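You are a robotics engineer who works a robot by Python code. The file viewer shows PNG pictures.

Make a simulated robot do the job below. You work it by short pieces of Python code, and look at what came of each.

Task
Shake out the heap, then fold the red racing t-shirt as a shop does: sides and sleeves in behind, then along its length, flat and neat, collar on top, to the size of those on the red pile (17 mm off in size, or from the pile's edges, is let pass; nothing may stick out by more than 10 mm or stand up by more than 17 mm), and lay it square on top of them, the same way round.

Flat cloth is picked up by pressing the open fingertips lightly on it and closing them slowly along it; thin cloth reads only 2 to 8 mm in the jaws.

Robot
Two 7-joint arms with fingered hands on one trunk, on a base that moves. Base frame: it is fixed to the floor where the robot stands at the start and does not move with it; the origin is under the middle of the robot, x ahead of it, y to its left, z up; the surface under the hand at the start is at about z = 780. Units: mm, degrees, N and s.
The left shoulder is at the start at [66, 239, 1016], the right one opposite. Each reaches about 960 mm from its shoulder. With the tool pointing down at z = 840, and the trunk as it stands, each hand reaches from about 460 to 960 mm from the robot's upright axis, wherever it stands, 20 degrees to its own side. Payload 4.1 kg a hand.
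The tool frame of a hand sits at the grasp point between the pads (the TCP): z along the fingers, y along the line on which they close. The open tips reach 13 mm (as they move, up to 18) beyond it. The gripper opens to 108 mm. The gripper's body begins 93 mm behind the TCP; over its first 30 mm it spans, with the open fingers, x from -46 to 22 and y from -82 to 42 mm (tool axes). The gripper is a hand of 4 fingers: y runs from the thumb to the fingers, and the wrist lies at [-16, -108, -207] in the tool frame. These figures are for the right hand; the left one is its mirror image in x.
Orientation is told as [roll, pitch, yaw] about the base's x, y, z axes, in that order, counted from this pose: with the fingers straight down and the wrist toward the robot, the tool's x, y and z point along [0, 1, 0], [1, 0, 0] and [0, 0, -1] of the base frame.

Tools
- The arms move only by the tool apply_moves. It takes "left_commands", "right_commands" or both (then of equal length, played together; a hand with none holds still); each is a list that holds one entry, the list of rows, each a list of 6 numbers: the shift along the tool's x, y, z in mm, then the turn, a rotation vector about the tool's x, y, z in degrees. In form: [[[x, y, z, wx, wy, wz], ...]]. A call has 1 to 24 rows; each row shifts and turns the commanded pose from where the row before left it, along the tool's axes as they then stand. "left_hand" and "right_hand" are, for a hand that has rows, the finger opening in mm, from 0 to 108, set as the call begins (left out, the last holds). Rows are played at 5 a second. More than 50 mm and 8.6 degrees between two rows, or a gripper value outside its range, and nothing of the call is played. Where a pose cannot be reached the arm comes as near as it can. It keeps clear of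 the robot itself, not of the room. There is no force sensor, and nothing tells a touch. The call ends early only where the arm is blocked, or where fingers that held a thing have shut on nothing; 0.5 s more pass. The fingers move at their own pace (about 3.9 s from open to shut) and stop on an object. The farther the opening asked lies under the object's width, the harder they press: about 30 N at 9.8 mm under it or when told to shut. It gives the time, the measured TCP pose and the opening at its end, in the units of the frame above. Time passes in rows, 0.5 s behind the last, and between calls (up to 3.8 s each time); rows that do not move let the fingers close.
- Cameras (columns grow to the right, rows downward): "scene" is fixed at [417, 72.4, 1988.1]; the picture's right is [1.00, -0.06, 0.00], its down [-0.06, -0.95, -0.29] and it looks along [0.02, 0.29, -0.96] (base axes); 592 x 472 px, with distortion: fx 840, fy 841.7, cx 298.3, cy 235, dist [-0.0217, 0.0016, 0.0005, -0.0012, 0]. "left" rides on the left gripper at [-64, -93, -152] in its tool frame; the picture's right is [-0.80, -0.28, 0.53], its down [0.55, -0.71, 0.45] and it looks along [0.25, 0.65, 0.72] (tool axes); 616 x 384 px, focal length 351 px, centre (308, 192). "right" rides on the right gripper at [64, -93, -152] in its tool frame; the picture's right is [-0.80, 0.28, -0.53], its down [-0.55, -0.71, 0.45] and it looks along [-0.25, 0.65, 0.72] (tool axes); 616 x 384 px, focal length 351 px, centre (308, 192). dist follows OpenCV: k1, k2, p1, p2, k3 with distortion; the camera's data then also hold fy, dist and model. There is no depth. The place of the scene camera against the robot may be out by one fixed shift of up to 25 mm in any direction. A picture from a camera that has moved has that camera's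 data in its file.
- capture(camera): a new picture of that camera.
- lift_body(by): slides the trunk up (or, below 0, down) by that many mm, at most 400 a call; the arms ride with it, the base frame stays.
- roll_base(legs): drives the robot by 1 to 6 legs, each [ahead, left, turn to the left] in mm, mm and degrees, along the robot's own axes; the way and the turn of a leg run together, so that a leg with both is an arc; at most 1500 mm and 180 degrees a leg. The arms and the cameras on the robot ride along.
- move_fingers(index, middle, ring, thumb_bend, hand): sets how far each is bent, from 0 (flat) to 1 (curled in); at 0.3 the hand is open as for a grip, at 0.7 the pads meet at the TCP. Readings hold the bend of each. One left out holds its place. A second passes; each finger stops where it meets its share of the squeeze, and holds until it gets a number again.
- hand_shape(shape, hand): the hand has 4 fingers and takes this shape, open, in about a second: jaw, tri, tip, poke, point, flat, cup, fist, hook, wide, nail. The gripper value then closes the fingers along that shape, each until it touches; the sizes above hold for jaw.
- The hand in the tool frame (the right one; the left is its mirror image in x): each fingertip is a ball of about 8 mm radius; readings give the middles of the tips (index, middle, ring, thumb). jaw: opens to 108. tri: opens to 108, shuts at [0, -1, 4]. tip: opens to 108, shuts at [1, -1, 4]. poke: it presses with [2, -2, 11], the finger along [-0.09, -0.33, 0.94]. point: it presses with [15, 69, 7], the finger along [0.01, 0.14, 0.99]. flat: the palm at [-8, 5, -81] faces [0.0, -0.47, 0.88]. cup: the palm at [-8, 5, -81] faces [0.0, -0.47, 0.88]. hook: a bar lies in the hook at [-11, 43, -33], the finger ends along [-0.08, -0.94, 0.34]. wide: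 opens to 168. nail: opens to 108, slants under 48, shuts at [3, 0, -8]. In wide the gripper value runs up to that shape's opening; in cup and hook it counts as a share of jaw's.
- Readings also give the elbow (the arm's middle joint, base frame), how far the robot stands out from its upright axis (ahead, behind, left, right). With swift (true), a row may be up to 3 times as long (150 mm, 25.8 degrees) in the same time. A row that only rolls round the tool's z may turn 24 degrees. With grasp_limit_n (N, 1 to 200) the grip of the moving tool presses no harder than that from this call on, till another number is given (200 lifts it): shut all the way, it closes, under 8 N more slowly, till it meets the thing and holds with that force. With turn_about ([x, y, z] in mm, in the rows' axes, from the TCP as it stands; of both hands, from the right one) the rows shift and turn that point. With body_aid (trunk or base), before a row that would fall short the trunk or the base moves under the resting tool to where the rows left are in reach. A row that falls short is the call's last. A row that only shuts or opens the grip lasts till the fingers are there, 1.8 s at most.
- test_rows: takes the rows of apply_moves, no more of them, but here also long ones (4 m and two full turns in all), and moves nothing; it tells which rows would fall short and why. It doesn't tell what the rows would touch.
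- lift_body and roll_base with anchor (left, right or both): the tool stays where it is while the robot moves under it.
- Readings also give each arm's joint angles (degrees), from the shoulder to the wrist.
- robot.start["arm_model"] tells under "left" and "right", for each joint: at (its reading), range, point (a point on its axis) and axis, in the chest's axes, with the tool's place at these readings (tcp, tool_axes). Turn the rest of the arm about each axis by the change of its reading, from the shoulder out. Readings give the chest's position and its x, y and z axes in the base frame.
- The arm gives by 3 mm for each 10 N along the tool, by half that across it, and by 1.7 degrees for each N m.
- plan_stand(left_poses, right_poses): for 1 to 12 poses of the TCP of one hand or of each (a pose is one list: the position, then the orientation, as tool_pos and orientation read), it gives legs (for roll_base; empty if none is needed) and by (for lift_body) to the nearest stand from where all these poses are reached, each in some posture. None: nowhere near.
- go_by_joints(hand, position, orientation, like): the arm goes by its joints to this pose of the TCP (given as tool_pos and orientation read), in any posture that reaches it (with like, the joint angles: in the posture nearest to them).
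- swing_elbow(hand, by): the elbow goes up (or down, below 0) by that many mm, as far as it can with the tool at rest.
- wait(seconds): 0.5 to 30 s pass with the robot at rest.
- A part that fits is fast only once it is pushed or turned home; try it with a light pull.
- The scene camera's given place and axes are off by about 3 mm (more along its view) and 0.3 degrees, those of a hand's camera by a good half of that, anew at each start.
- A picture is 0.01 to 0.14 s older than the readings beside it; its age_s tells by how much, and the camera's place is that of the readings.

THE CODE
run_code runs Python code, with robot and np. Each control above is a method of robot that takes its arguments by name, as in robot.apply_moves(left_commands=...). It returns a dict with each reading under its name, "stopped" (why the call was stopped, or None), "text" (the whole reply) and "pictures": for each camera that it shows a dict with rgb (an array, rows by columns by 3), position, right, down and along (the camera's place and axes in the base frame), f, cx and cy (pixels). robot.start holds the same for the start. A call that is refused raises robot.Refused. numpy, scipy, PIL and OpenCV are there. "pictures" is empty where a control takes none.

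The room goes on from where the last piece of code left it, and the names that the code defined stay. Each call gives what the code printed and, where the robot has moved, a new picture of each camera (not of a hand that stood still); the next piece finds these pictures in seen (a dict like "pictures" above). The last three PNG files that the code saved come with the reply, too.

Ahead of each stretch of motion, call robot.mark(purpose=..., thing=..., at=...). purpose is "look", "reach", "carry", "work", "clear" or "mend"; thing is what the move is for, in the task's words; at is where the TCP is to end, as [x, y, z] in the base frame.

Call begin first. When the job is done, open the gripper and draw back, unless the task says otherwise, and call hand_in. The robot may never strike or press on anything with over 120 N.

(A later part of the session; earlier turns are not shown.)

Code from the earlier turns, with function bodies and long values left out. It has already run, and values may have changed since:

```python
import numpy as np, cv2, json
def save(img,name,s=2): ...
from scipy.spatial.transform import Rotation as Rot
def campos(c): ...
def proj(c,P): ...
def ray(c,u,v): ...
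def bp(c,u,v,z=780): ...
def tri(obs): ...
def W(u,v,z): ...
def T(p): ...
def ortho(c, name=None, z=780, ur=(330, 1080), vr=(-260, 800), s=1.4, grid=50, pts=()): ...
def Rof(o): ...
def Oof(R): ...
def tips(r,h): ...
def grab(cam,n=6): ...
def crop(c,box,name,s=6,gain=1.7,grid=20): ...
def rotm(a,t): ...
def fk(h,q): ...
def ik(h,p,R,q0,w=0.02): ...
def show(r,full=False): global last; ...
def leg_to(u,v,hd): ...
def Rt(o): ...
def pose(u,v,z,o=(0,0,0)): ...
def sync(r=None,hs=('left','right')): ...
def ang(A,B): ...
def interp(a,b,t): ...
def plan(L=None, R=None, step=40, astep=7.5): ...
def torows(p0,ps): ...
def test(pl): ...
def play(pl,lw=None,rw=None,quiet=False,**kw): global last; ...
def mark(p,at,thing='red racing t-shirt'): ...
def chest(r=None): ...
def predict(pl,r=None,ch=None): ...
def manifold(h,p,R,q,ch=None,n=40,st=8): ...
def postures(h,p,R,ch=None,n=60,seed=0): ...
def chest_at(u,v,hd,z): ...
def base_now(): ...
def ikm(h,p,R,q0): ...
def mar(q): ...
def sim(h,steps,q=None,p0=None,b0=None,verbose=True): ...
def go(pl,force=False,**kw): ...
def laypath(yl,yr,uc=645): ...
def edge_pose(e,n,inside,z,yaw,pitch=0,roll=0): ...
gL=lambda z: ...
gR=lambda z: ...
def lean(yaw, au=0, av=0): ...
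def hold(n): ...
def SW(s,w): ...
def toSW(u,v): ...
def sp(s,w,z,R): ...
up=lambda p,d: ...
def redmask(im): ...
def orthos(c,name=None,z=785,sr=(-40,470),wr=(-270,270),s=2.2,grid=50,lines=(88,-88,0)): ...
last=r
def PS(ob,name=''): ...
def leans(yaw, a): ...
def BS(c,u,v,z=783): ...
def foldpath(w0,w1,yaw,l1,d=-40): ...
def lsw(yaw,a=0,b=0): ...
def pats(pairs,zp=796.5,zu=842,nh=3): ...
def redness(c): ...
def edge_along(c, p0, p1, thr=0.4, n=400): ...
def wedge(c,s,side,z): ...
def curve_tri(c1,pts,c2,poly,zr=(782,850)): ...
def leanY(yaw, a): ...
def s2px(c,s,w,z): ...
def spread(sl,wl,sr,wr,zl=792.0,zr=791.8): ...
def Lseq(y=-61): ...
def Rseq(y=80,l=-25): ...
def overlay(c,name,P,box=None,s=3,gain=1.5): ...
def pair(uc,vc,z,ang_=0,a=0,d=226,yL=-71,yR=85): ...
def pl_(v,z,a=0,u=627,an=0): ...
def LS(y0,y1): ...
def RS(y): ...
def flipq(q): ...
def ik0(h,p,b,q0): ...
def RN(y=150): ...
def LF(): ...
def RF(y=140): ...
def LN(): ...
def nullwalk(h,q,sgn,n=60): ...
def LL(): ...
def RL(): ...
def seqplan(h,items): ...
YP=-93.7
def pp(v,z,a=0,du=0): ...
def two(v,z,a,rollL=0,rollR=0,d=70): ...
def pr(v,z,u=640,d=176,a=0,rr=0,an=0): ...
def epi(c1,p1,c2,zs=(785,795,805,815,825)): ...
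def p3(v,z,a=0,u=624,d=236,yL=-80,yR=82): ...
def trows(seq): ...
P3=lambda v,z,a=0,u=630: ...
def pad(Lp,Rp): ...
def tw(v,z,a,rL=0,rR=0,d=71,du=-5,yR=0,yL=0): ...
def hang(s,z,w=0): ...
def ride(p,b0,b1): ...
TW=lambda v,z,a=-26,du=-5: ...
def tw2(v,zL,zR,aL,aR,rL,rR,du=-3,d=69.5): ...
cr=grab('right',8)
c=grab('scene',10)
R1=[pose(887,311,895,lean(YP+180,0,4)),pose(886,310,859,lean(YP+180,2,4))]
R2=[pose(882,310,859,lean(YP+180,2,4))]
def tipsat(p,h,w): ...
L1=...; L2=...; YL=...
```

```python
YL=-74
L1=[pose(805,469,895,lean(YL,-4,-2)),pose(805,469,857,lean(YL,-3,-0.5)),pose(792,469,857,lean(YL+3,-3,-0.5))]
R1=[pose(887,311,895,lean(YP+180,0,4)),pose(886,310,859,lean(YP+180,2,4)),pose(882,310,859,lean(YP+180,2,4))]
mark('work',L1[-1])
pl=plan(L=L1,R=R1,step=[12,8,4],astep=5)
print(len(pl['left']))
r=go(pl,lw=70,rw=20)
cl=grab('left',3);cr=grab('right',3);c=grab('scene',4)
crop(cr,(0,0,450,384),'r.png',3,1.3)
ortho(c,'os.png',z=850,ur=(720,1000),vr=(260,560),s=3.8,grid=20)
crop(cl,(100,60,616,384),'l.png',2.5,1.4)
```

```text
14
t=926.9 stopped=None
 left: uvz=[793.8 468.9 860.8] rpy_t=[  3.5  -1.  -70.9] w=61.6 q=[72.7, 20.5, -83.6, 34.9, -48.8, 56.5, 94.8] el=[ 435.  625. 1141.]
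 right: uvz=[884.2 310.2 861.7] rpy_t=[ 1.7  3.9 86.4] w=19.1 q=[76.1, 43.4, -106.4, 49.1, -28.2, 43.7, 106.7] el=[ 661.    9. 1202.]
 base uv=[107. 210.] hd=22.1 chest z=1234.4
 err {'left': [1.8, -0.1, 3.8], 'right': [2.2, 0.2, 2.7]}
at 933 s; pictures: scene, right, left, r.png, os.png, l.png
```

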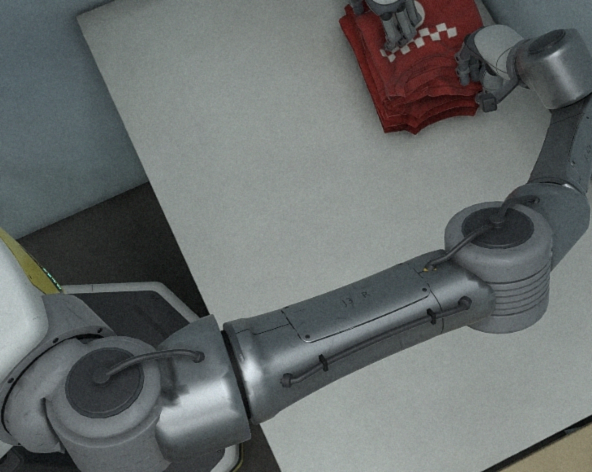

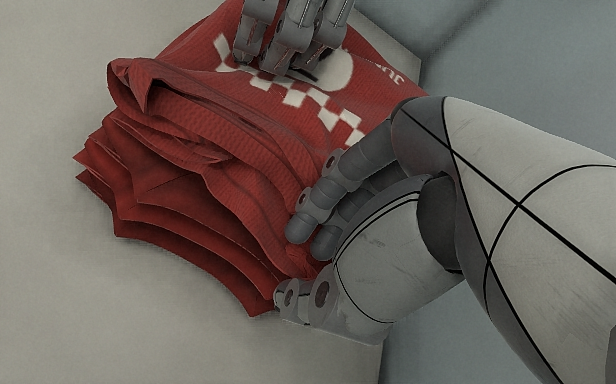

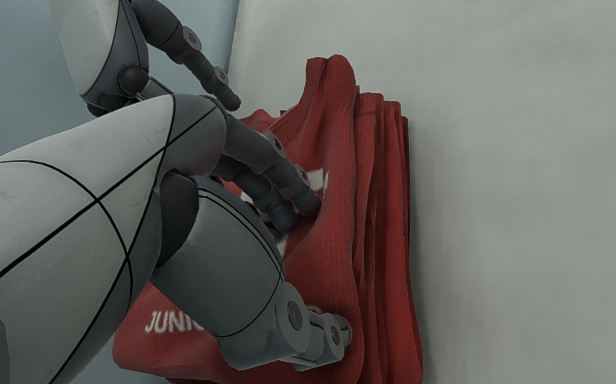

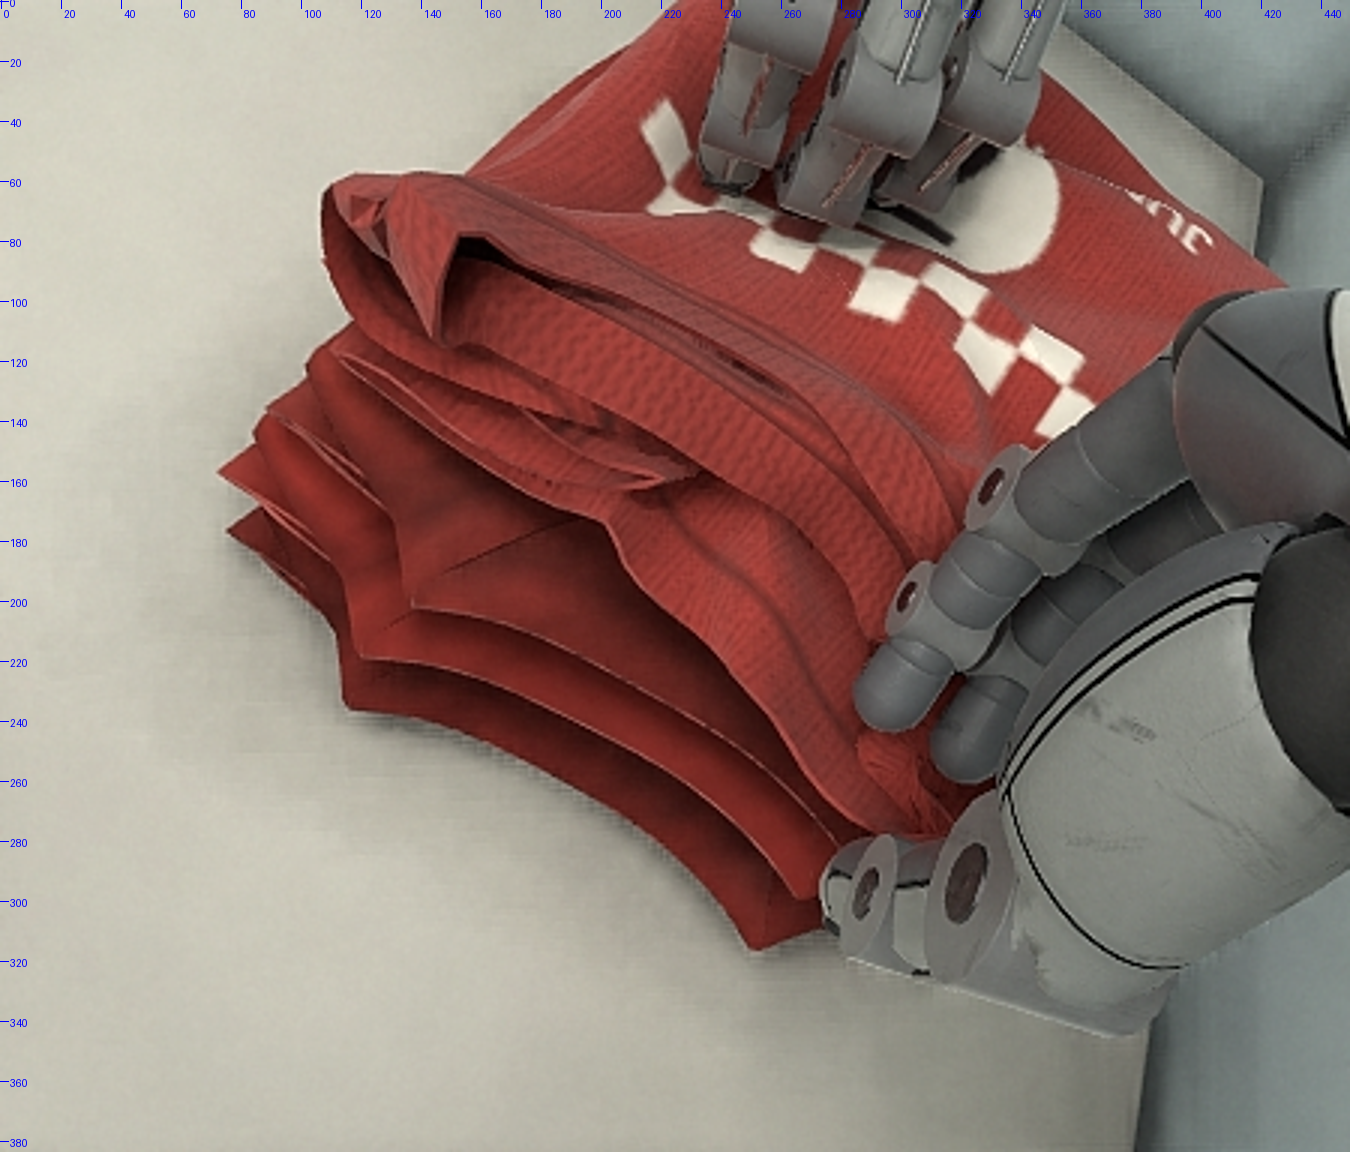

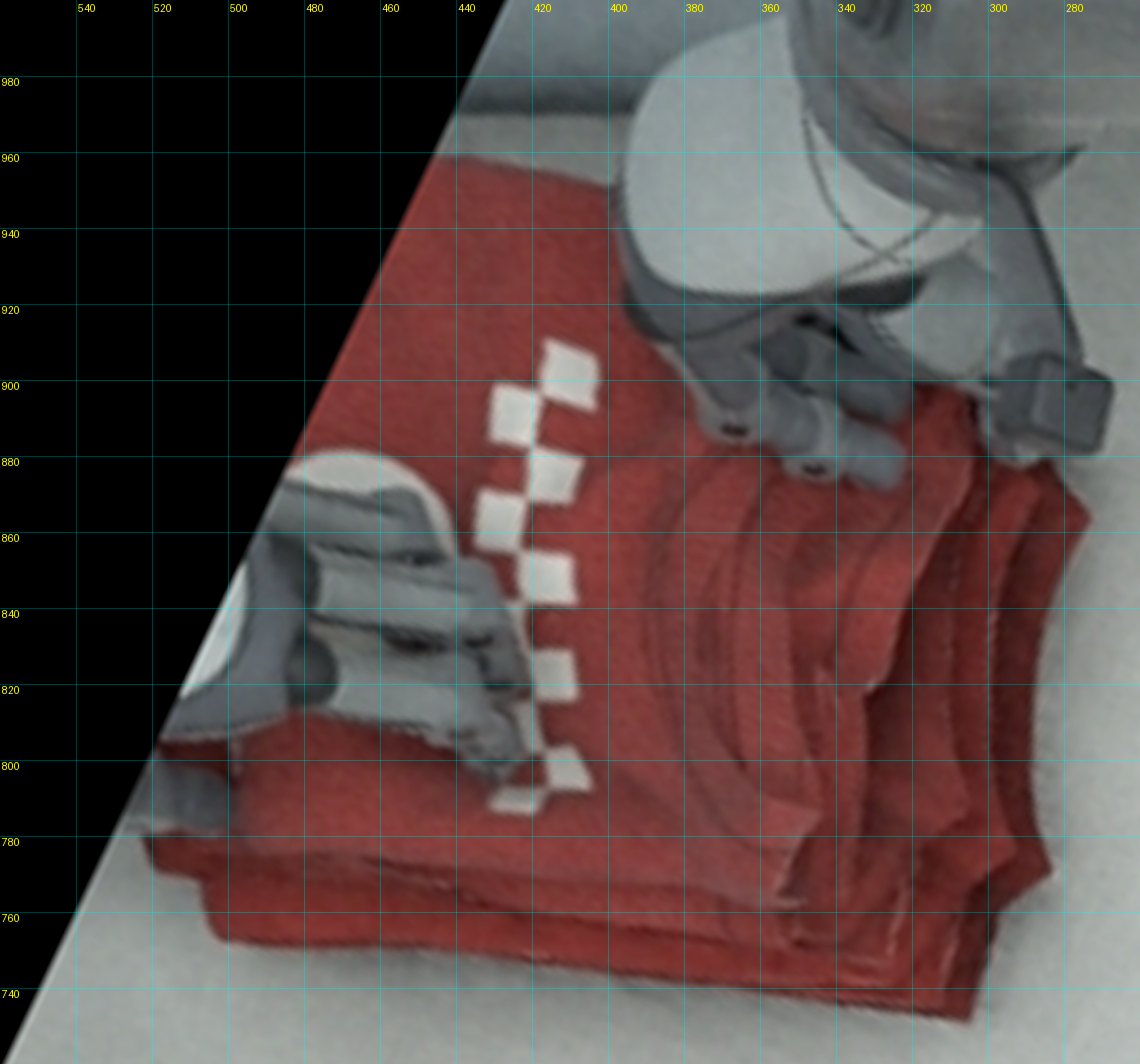

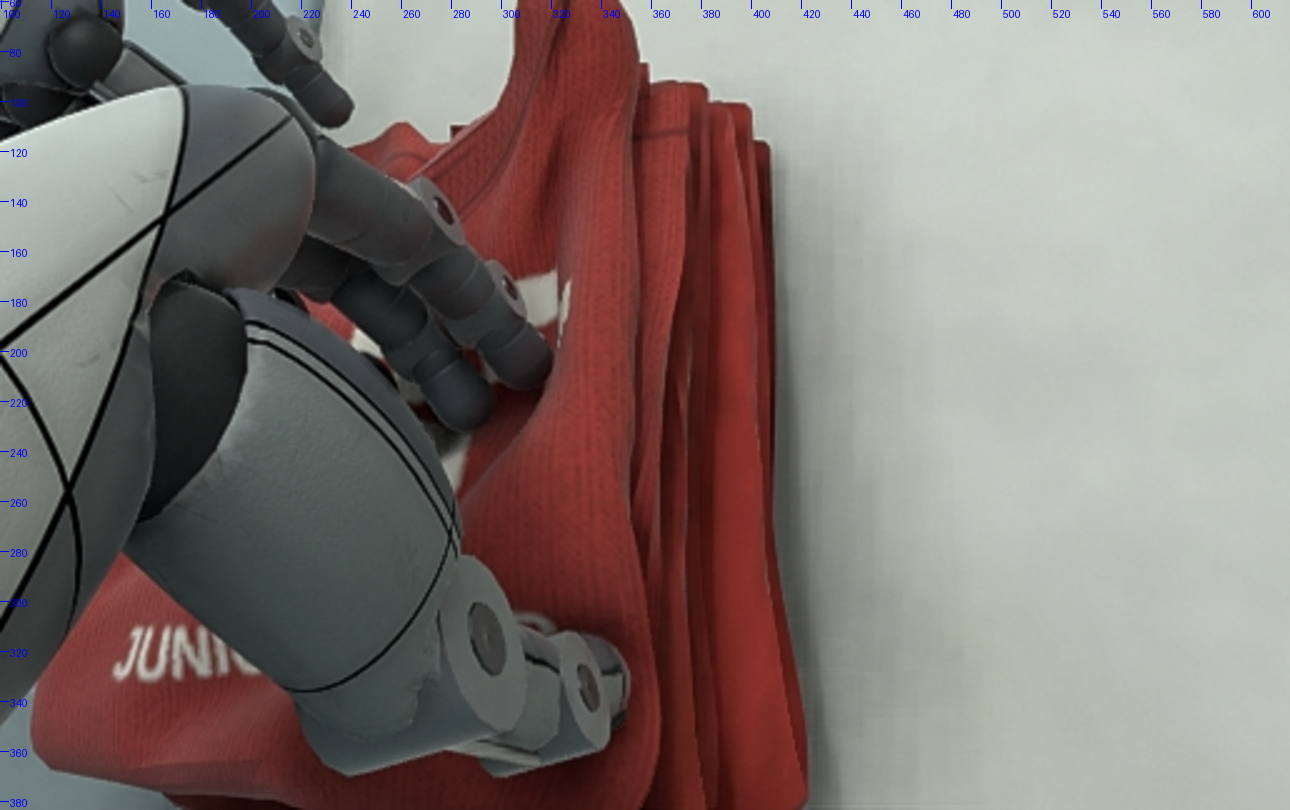

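```python
print(T(tips(last,'left')[0]),[T(t).round(0).tolist() for t in tips(last,'left')],[T(t).round(0).tolist() for t in tips(last,'right')])
YR=YP+180
Lp=seqplan('left',[(pose(792,469,859,lean(YL+3,-3,-0.5)),4),(pose(786,469,859,lean(YL+4,-3,-0.5)),2.5)])
Rw=[(pose(883,311,880,lean(YR,2,4)),11),(pose(886,335,910,lean(YR,0,3)),20),(pose(894,400,905,lean(YR,0,1)),25),(pose(896,412,885,lean(YR,0,1)),12),(pose(896,408,869,lean(YR,1,2)),8),(pose(891,345,868,lean(YR,2,4)),11),(pose(887,296,867,lean(YR,2,5)),10)]
Rp=seqplan('right',Rw)
sim('right',[(p,None) for p,_ in Rw])
mark('work',Rw[-1][0])
r=go(pad(Lp,Rp))
cl=grab('left',3);cr=grab('right',3);c=grab('scene',4)
crop(cr,(0,0,450,384),'r.png',3,1.3)
ortho(c,'os.png',z=850,ur=(720,1000),vr=(260,560),s=3.8,grid=20)
crop(cl,(100,0,516,384),'l.png',2.5,1.4)
```

```text
[799.56821176 428.40498872 857.21919301] [[800.0, 428.0, 857.0], [817.0, 433.0, 859.0], [832.0, 443.0, 862.0], [785.0, 504.0, 858.0]] [[877.0, 328.0, 856.0], [895.0, 325.0, 856.0], [911.0, 326.0, 860.0], [883.0, 292.0, 860.0]]
  r [883. 311. 880.] q [  77.   43. -107.   47.  -28.   46.  107.] el [ 660.   13. 1209.] vmax 13 marg 40 err 0.0
  r [886. 335. 910.] q [  80.   42. -107.   49.  -29.   44.  110.] el [ 661.   21. 1227.] vmax 21 marg 40 err 0.0
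  r [894. 400. 905.] q [  80.   32. -107.   35.  -25.   48.  108.] el [ 654.   87. 1198.] vmax 87 marg 33 err 0.0
  r [896. 412. 885.] q [  78.   27. -107.   27.  -23.   50.  106.] el [ 645.  111. 1175.] vmax 111 marg 25 err 0.0
  r [896. 408. 869.] q [  76.   24. -108.   21.  -21.   53.  104.] el [ 638.  124. 1158.] vmax 124 marg 19 err 0.0
  r [891. 345. 868.] q [  77.   35. -108.   37.  -25.   49.  106.] el [ 656.   56. 1187.] vmax 56 marg 35 err 0.0
  r [887. 296. 867.] q [  76.   43. -108.   46.  -27.   46.  106.] el [ 659.   11. 1202.] vmax 11 marg 39 err 0.0
t=939.5 stopped=None
 left: uvz=[787.5 468.5 861.1] rpy_t=[  3.  -1. -70.] w=57.6 q=[72.5, 22.3, -83.8, 38.6, -49.6, 55.0, 97.4] el=[ 429.  635. 1143.]
 right: uvz=[888.7 295.8 867.4] rpy_t=[ 1.7  4.9 86.6] w=18.7 q=[76.3, 44.6, -105.7, 49.0, -29.8, 45.5, 107.1] el=[6.620e+02 1.000e+00 1.207e+03]
 base uv=[107. 210.] hd=22.1 chest z=1234.4
 err {'left': [1.5, -0.5, 2.1], 'right': [1.7, -0.2, 0.4]}
at 944 s; pictures: scene, right, left, r.png, os.png, l.png
```

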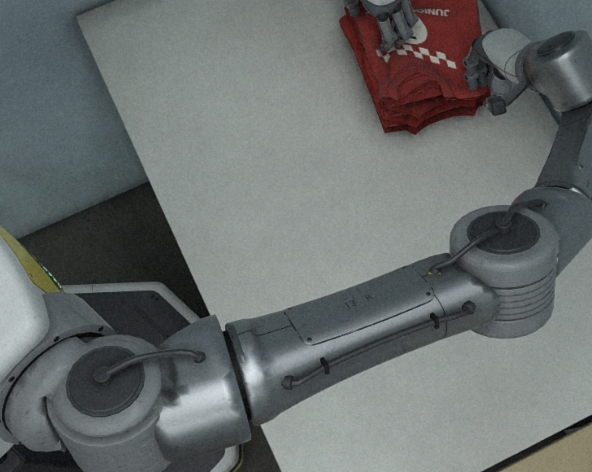

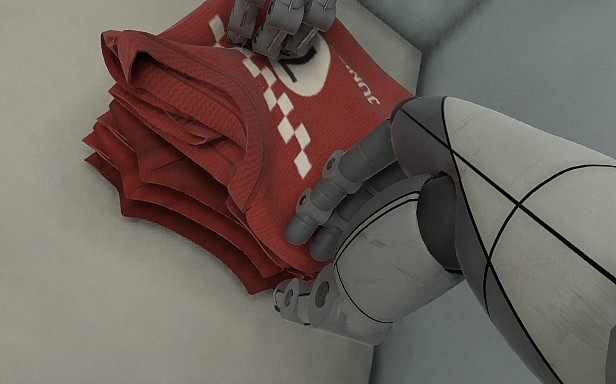

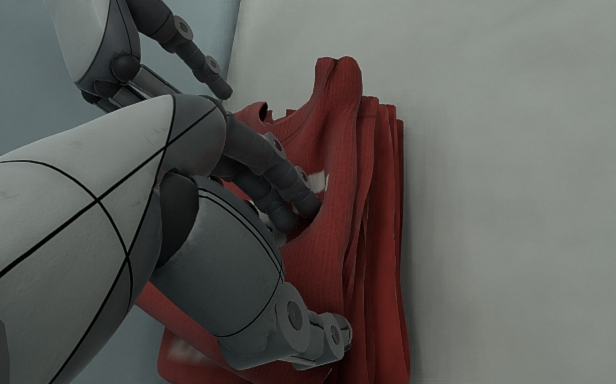

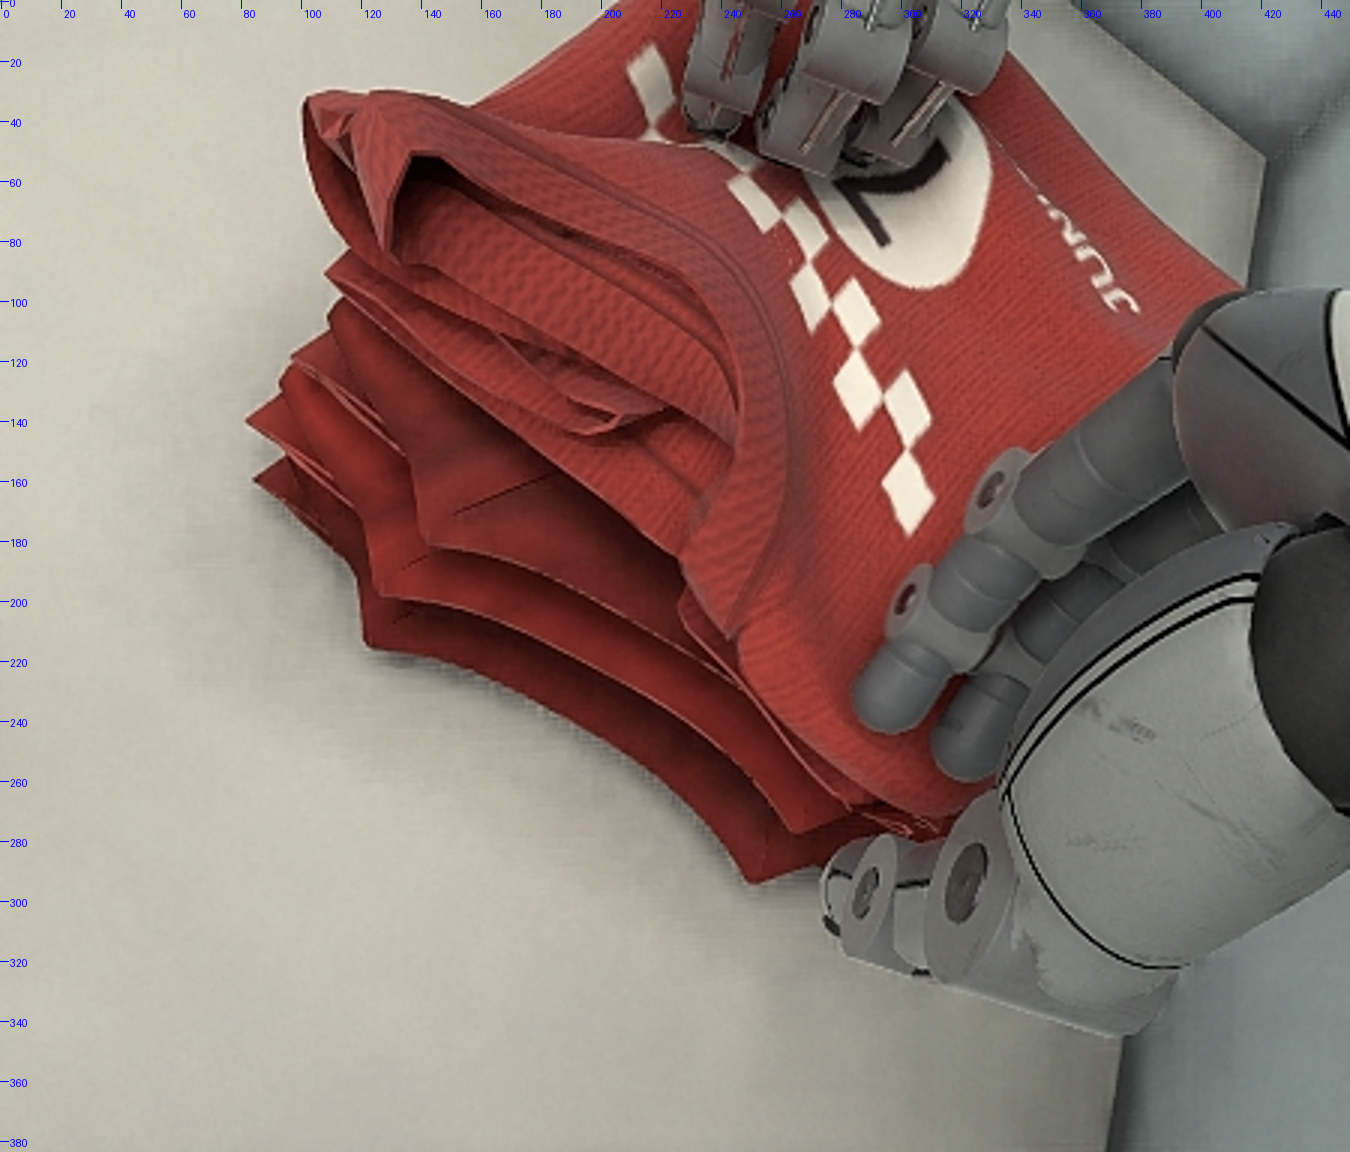

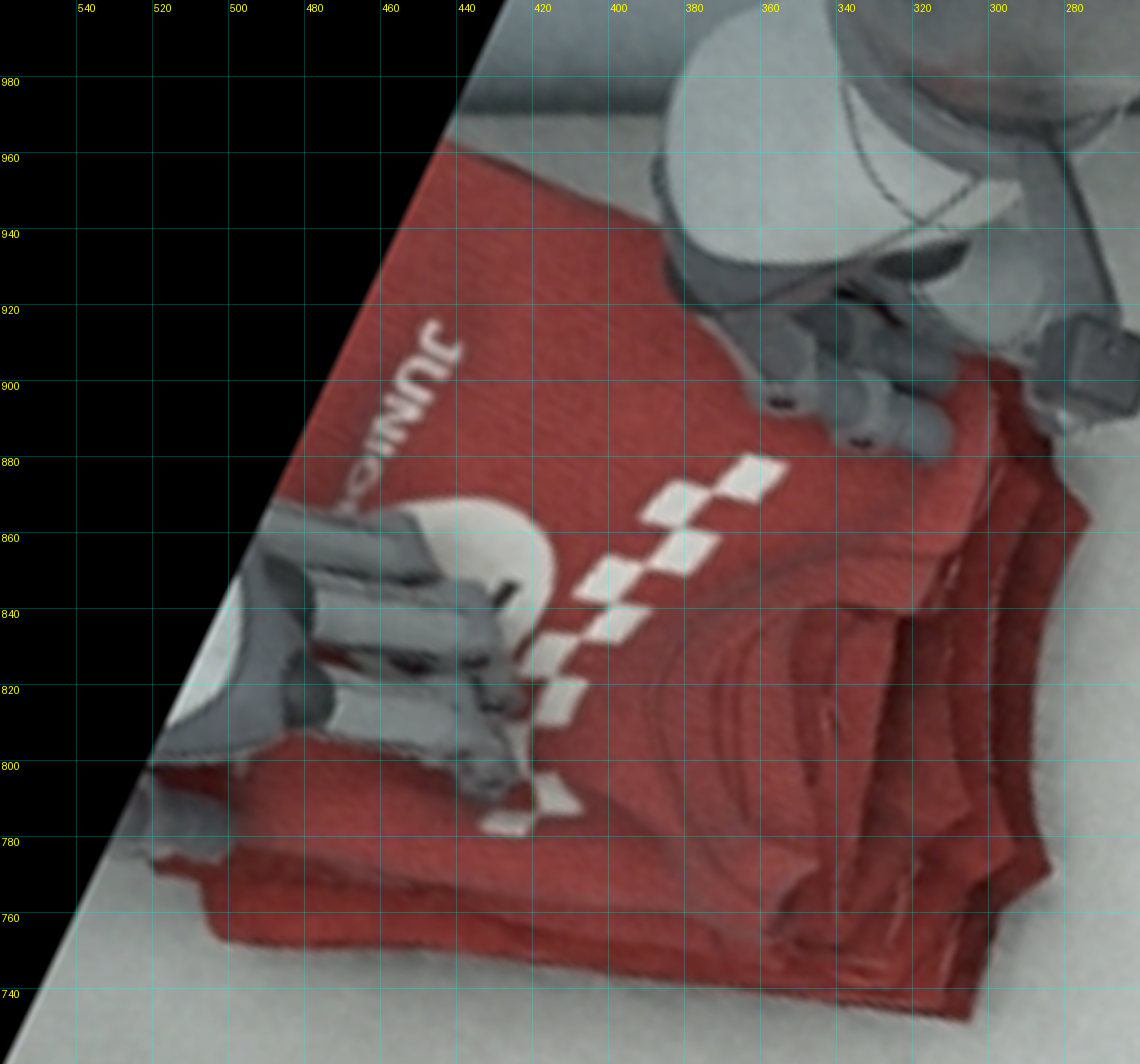

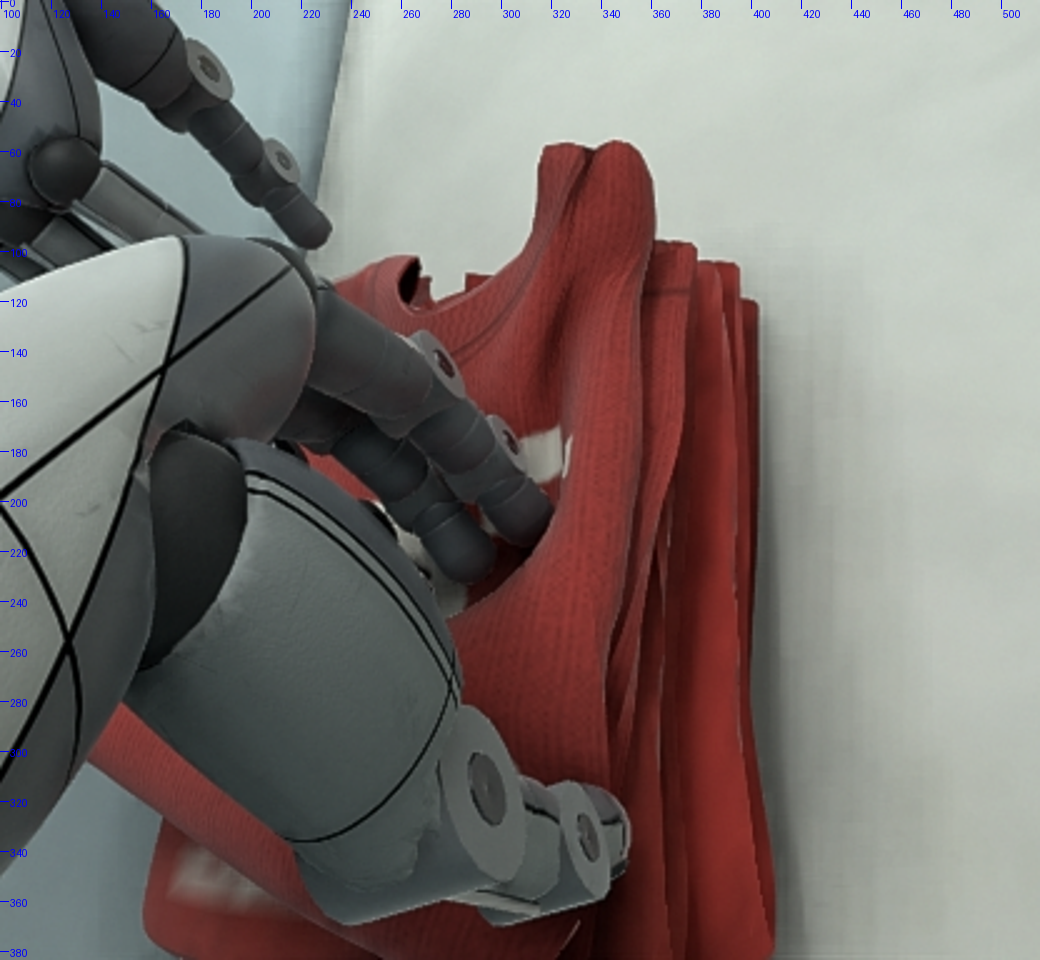

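```python
Rw=[(pose(887,300,885,lean(YR,1,4)),9),(pose(893,320,925,lean(YR,-2,0)),20),(pose(905,350,945,lean(YR,-6,-4)),25)]
mark('mend',Rw[-1][0])
r=go({'right':seqplan('right',Rw)})
cl=grab('left',3);cr=grab('right',4);c=grab('scene',5)
crop(cr,(0,0,450,384),'r.png',3,1.3)
ortho(c,'os.png',z=855,ur=(720,1000),vr=(260,560),s=3.8,grid=20)
ortho(cr,'or.png',z=860,ur=(720,1000),vr=(260,560),s=3.8,grid=20)
```

```text
t=945.7 stopped=None
 left: uvz=[787.2 468.7 861.1] rpy_t=[  3.   -1.  -69.9] w=57.6 q=[72.5, 22.4, -83.8, 38.7, -49.6, 55.0, 97.4] el=[ 429.  635. 1143.]
 right: uvz=[906.9 350.6 944.7] rpy_t=[-5.7 -4.3 86.6] w=20.2 q=[79.9, 47.1, -100.4, 55.5, -30.5, 37.6, 106.8] el=[ 663.   -5. 1237.]
 base uv=[107. 210.] hd=22.1 chest z=1234.4
 err {'right': [1.9, 0.6, -0.3]}
at 946 s; pictures: scene, right, r.png, os.png, or.png
```

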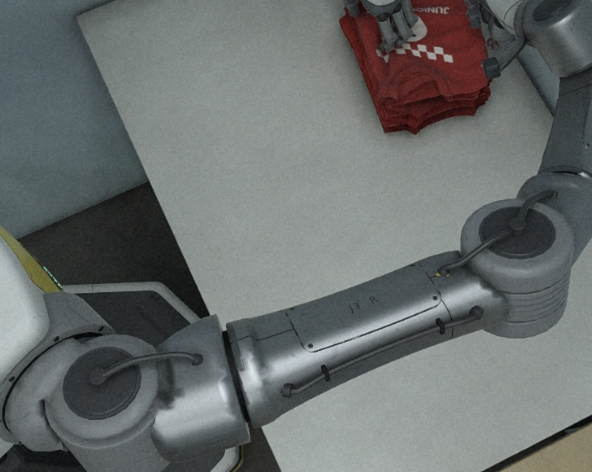

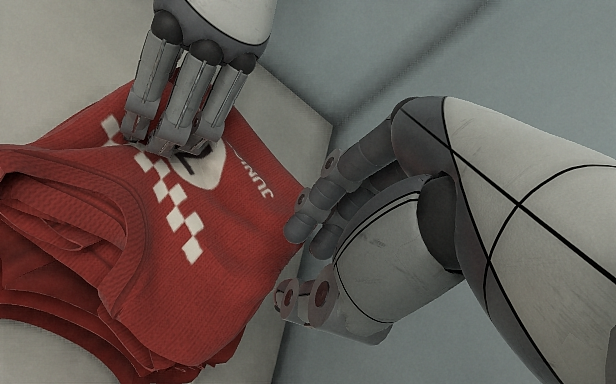

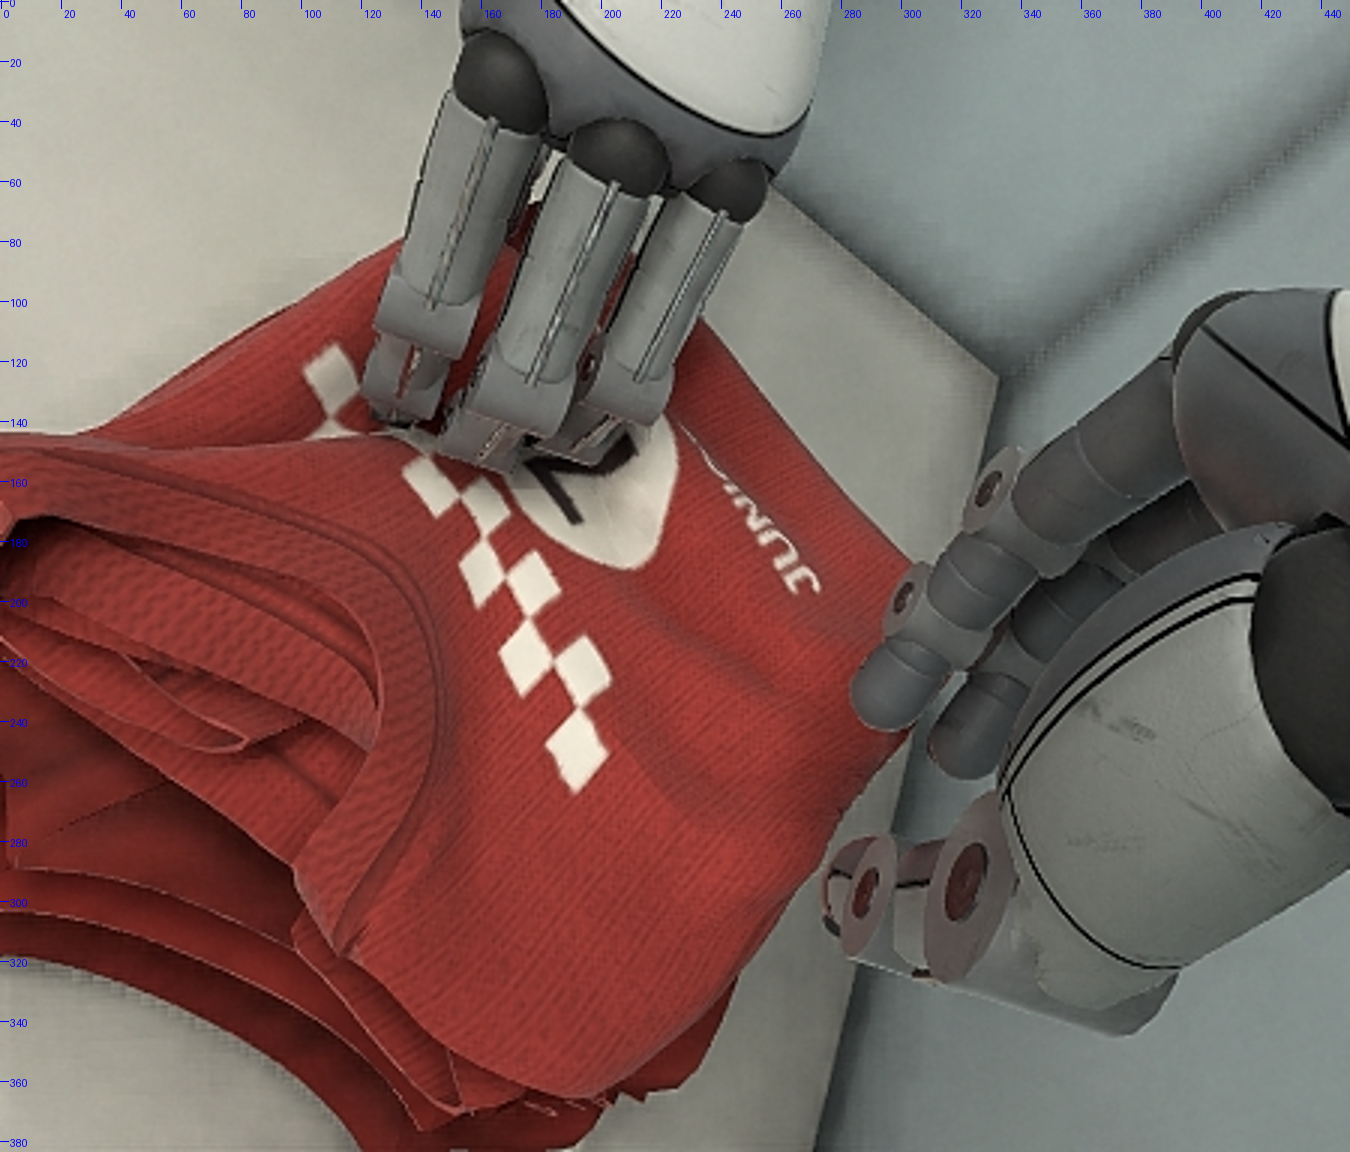

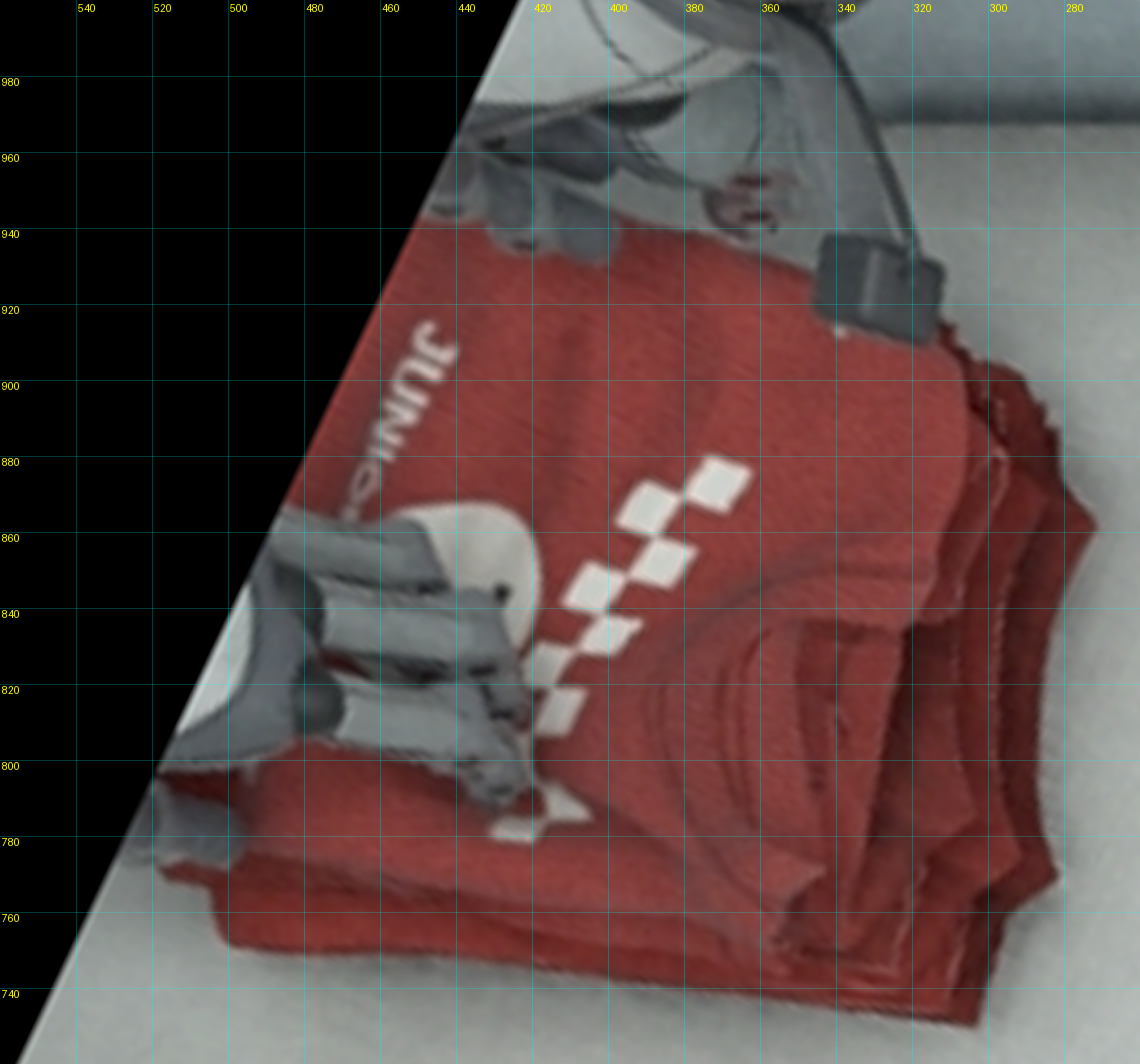

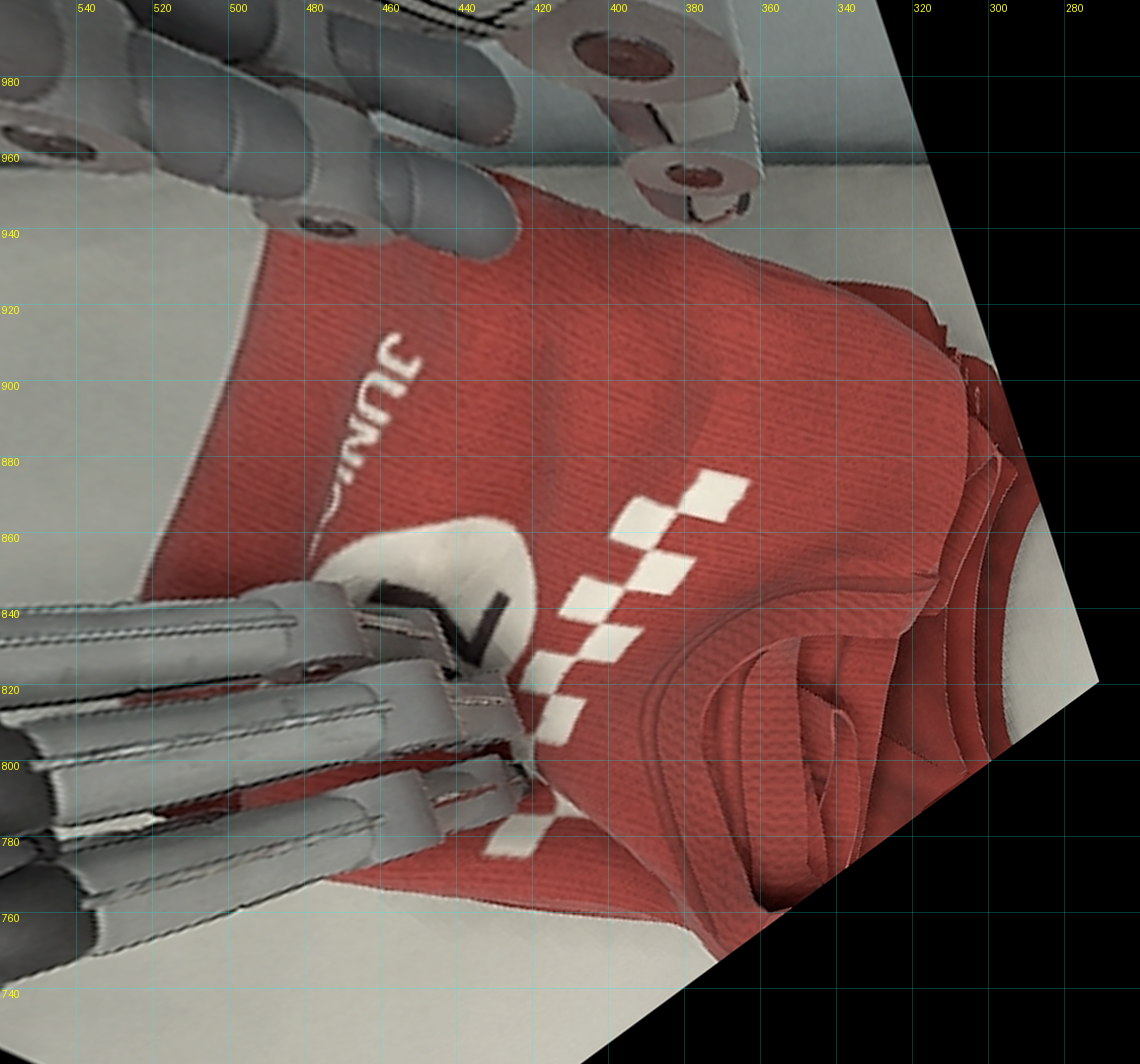

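```python
def rp(u,v,z,yaw,rx=0,ry=0):
    # tool at yaw, then tilted about its own axes: rx about tool x, ry about tool y (deg)
    return pose(u,v,z,lean(yaw)@Rot.from_rotvec(np.radians([rx,ry,0])).as_matrix())
for ry in (-4,4): print(ry,tipsat(rp(895,405,866,62,0,ry),'right',62).tolist())
for rx in (-2,2): print(rx,tipsat(rp(895,405,866,62,rx,0),'right',62).tolist())
```

```text
-4 [[905.0, 443.0, 861.0], [922.0, 435.0, 863.0], [938.0, 426.0, 868.0], [880.0, 369.0, 864.0]]
4 [[905.0, 443.0, 863.0], [922.0, 435.0, 861.0], [938.0, 426.0, 864.0], [880.0, 369.0, 863.0]]
-2 [[905.0, 443.0, 863.0], [922.0, 435.0, 863.0], [938.0, 426.0, 867.0], [880.0, 369.0, 862.0]]
2 [[905.0, 443.0, 861.0], [922.0, 435.0, 861.0], [938.0, 426.0, 865.0], [880.0, 369.0, 865.0]]
at 946 s; pictures: none, as the robot has not moved
```

```python
Rw=[(rp(895,400,905,64,0,2),15),(rp(893,404,867,62,0,4),9),(rp(901,429,867,67,0,4),5)]
sim('right',[(p,None) for p,_ in Rw]+[(rp(905,450,867,71,0,4),None)])
mark('mend',Rw[-1][0])
r=go({'right':seqplan('right',Rw)},rw=62)
cl=grab('left',3);cr=grab('right',4);c=grab('scene',5)
crop(cl,(100,0,516,384),'l.png',2.5,1.4)
ortho(c,'os.png',z=860,ur=(720,1000),vr=(260,560),s=3.8,grid=20)
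ortho(cr,'or.png',z=860,ur=(720,1000),vr=(260,560),s=3.8,grid=20)
```

```text
r [895. 400. 905.] q [  84.   37. -113.   50.  -29.   29.  136.] el [ 660.   61. 1234.] vmax 61 marg 34 err 0.0
  r [893. 404. 867.] q [  80.   34. -112.   45.  -27.   28.  135.] el [ 657.   70. 1202.] vmax 70 marg 35 err 0.0
  r [901. 429. 867.] q [  78.   27. -110.   32.  -23.   37.  126.] el [ 646.  108. 1175.] vmax 108 marg 30 err 0.0
  r [905. 450. 867.] q [  76.   18. -114.   13.  -14.   48.  118.] el [ 621.  160. 1140.] vmax 160 marg 11 err 0.1
t=949.4 stopped=None
 left: uvz=[787.1 469.  861.1] rpy_t=[  3.   -1.  -69.9] w=57.6 q=[72.5, 22.4, -83.8, 38.7, -49.6, 54.9, 97.5] el=[ 429.  635. 1143.]
 right: uvz=[902.4 429.1 867.2] rpy_t=[ 4.   0.3 67. ] w=61.6 q=[78.7, 29.8, -109.9, 37.1, -25.4, 34.7, 128.5] el=[ 653.   98. 1187.]
 base uv=[106. 210.] hd=22.1 chest z=1234.5
 err {'right': [1.4, 0.1, 0.2]}
at 952 s; pictures: scene, right, l.png, os.png, or.png
```

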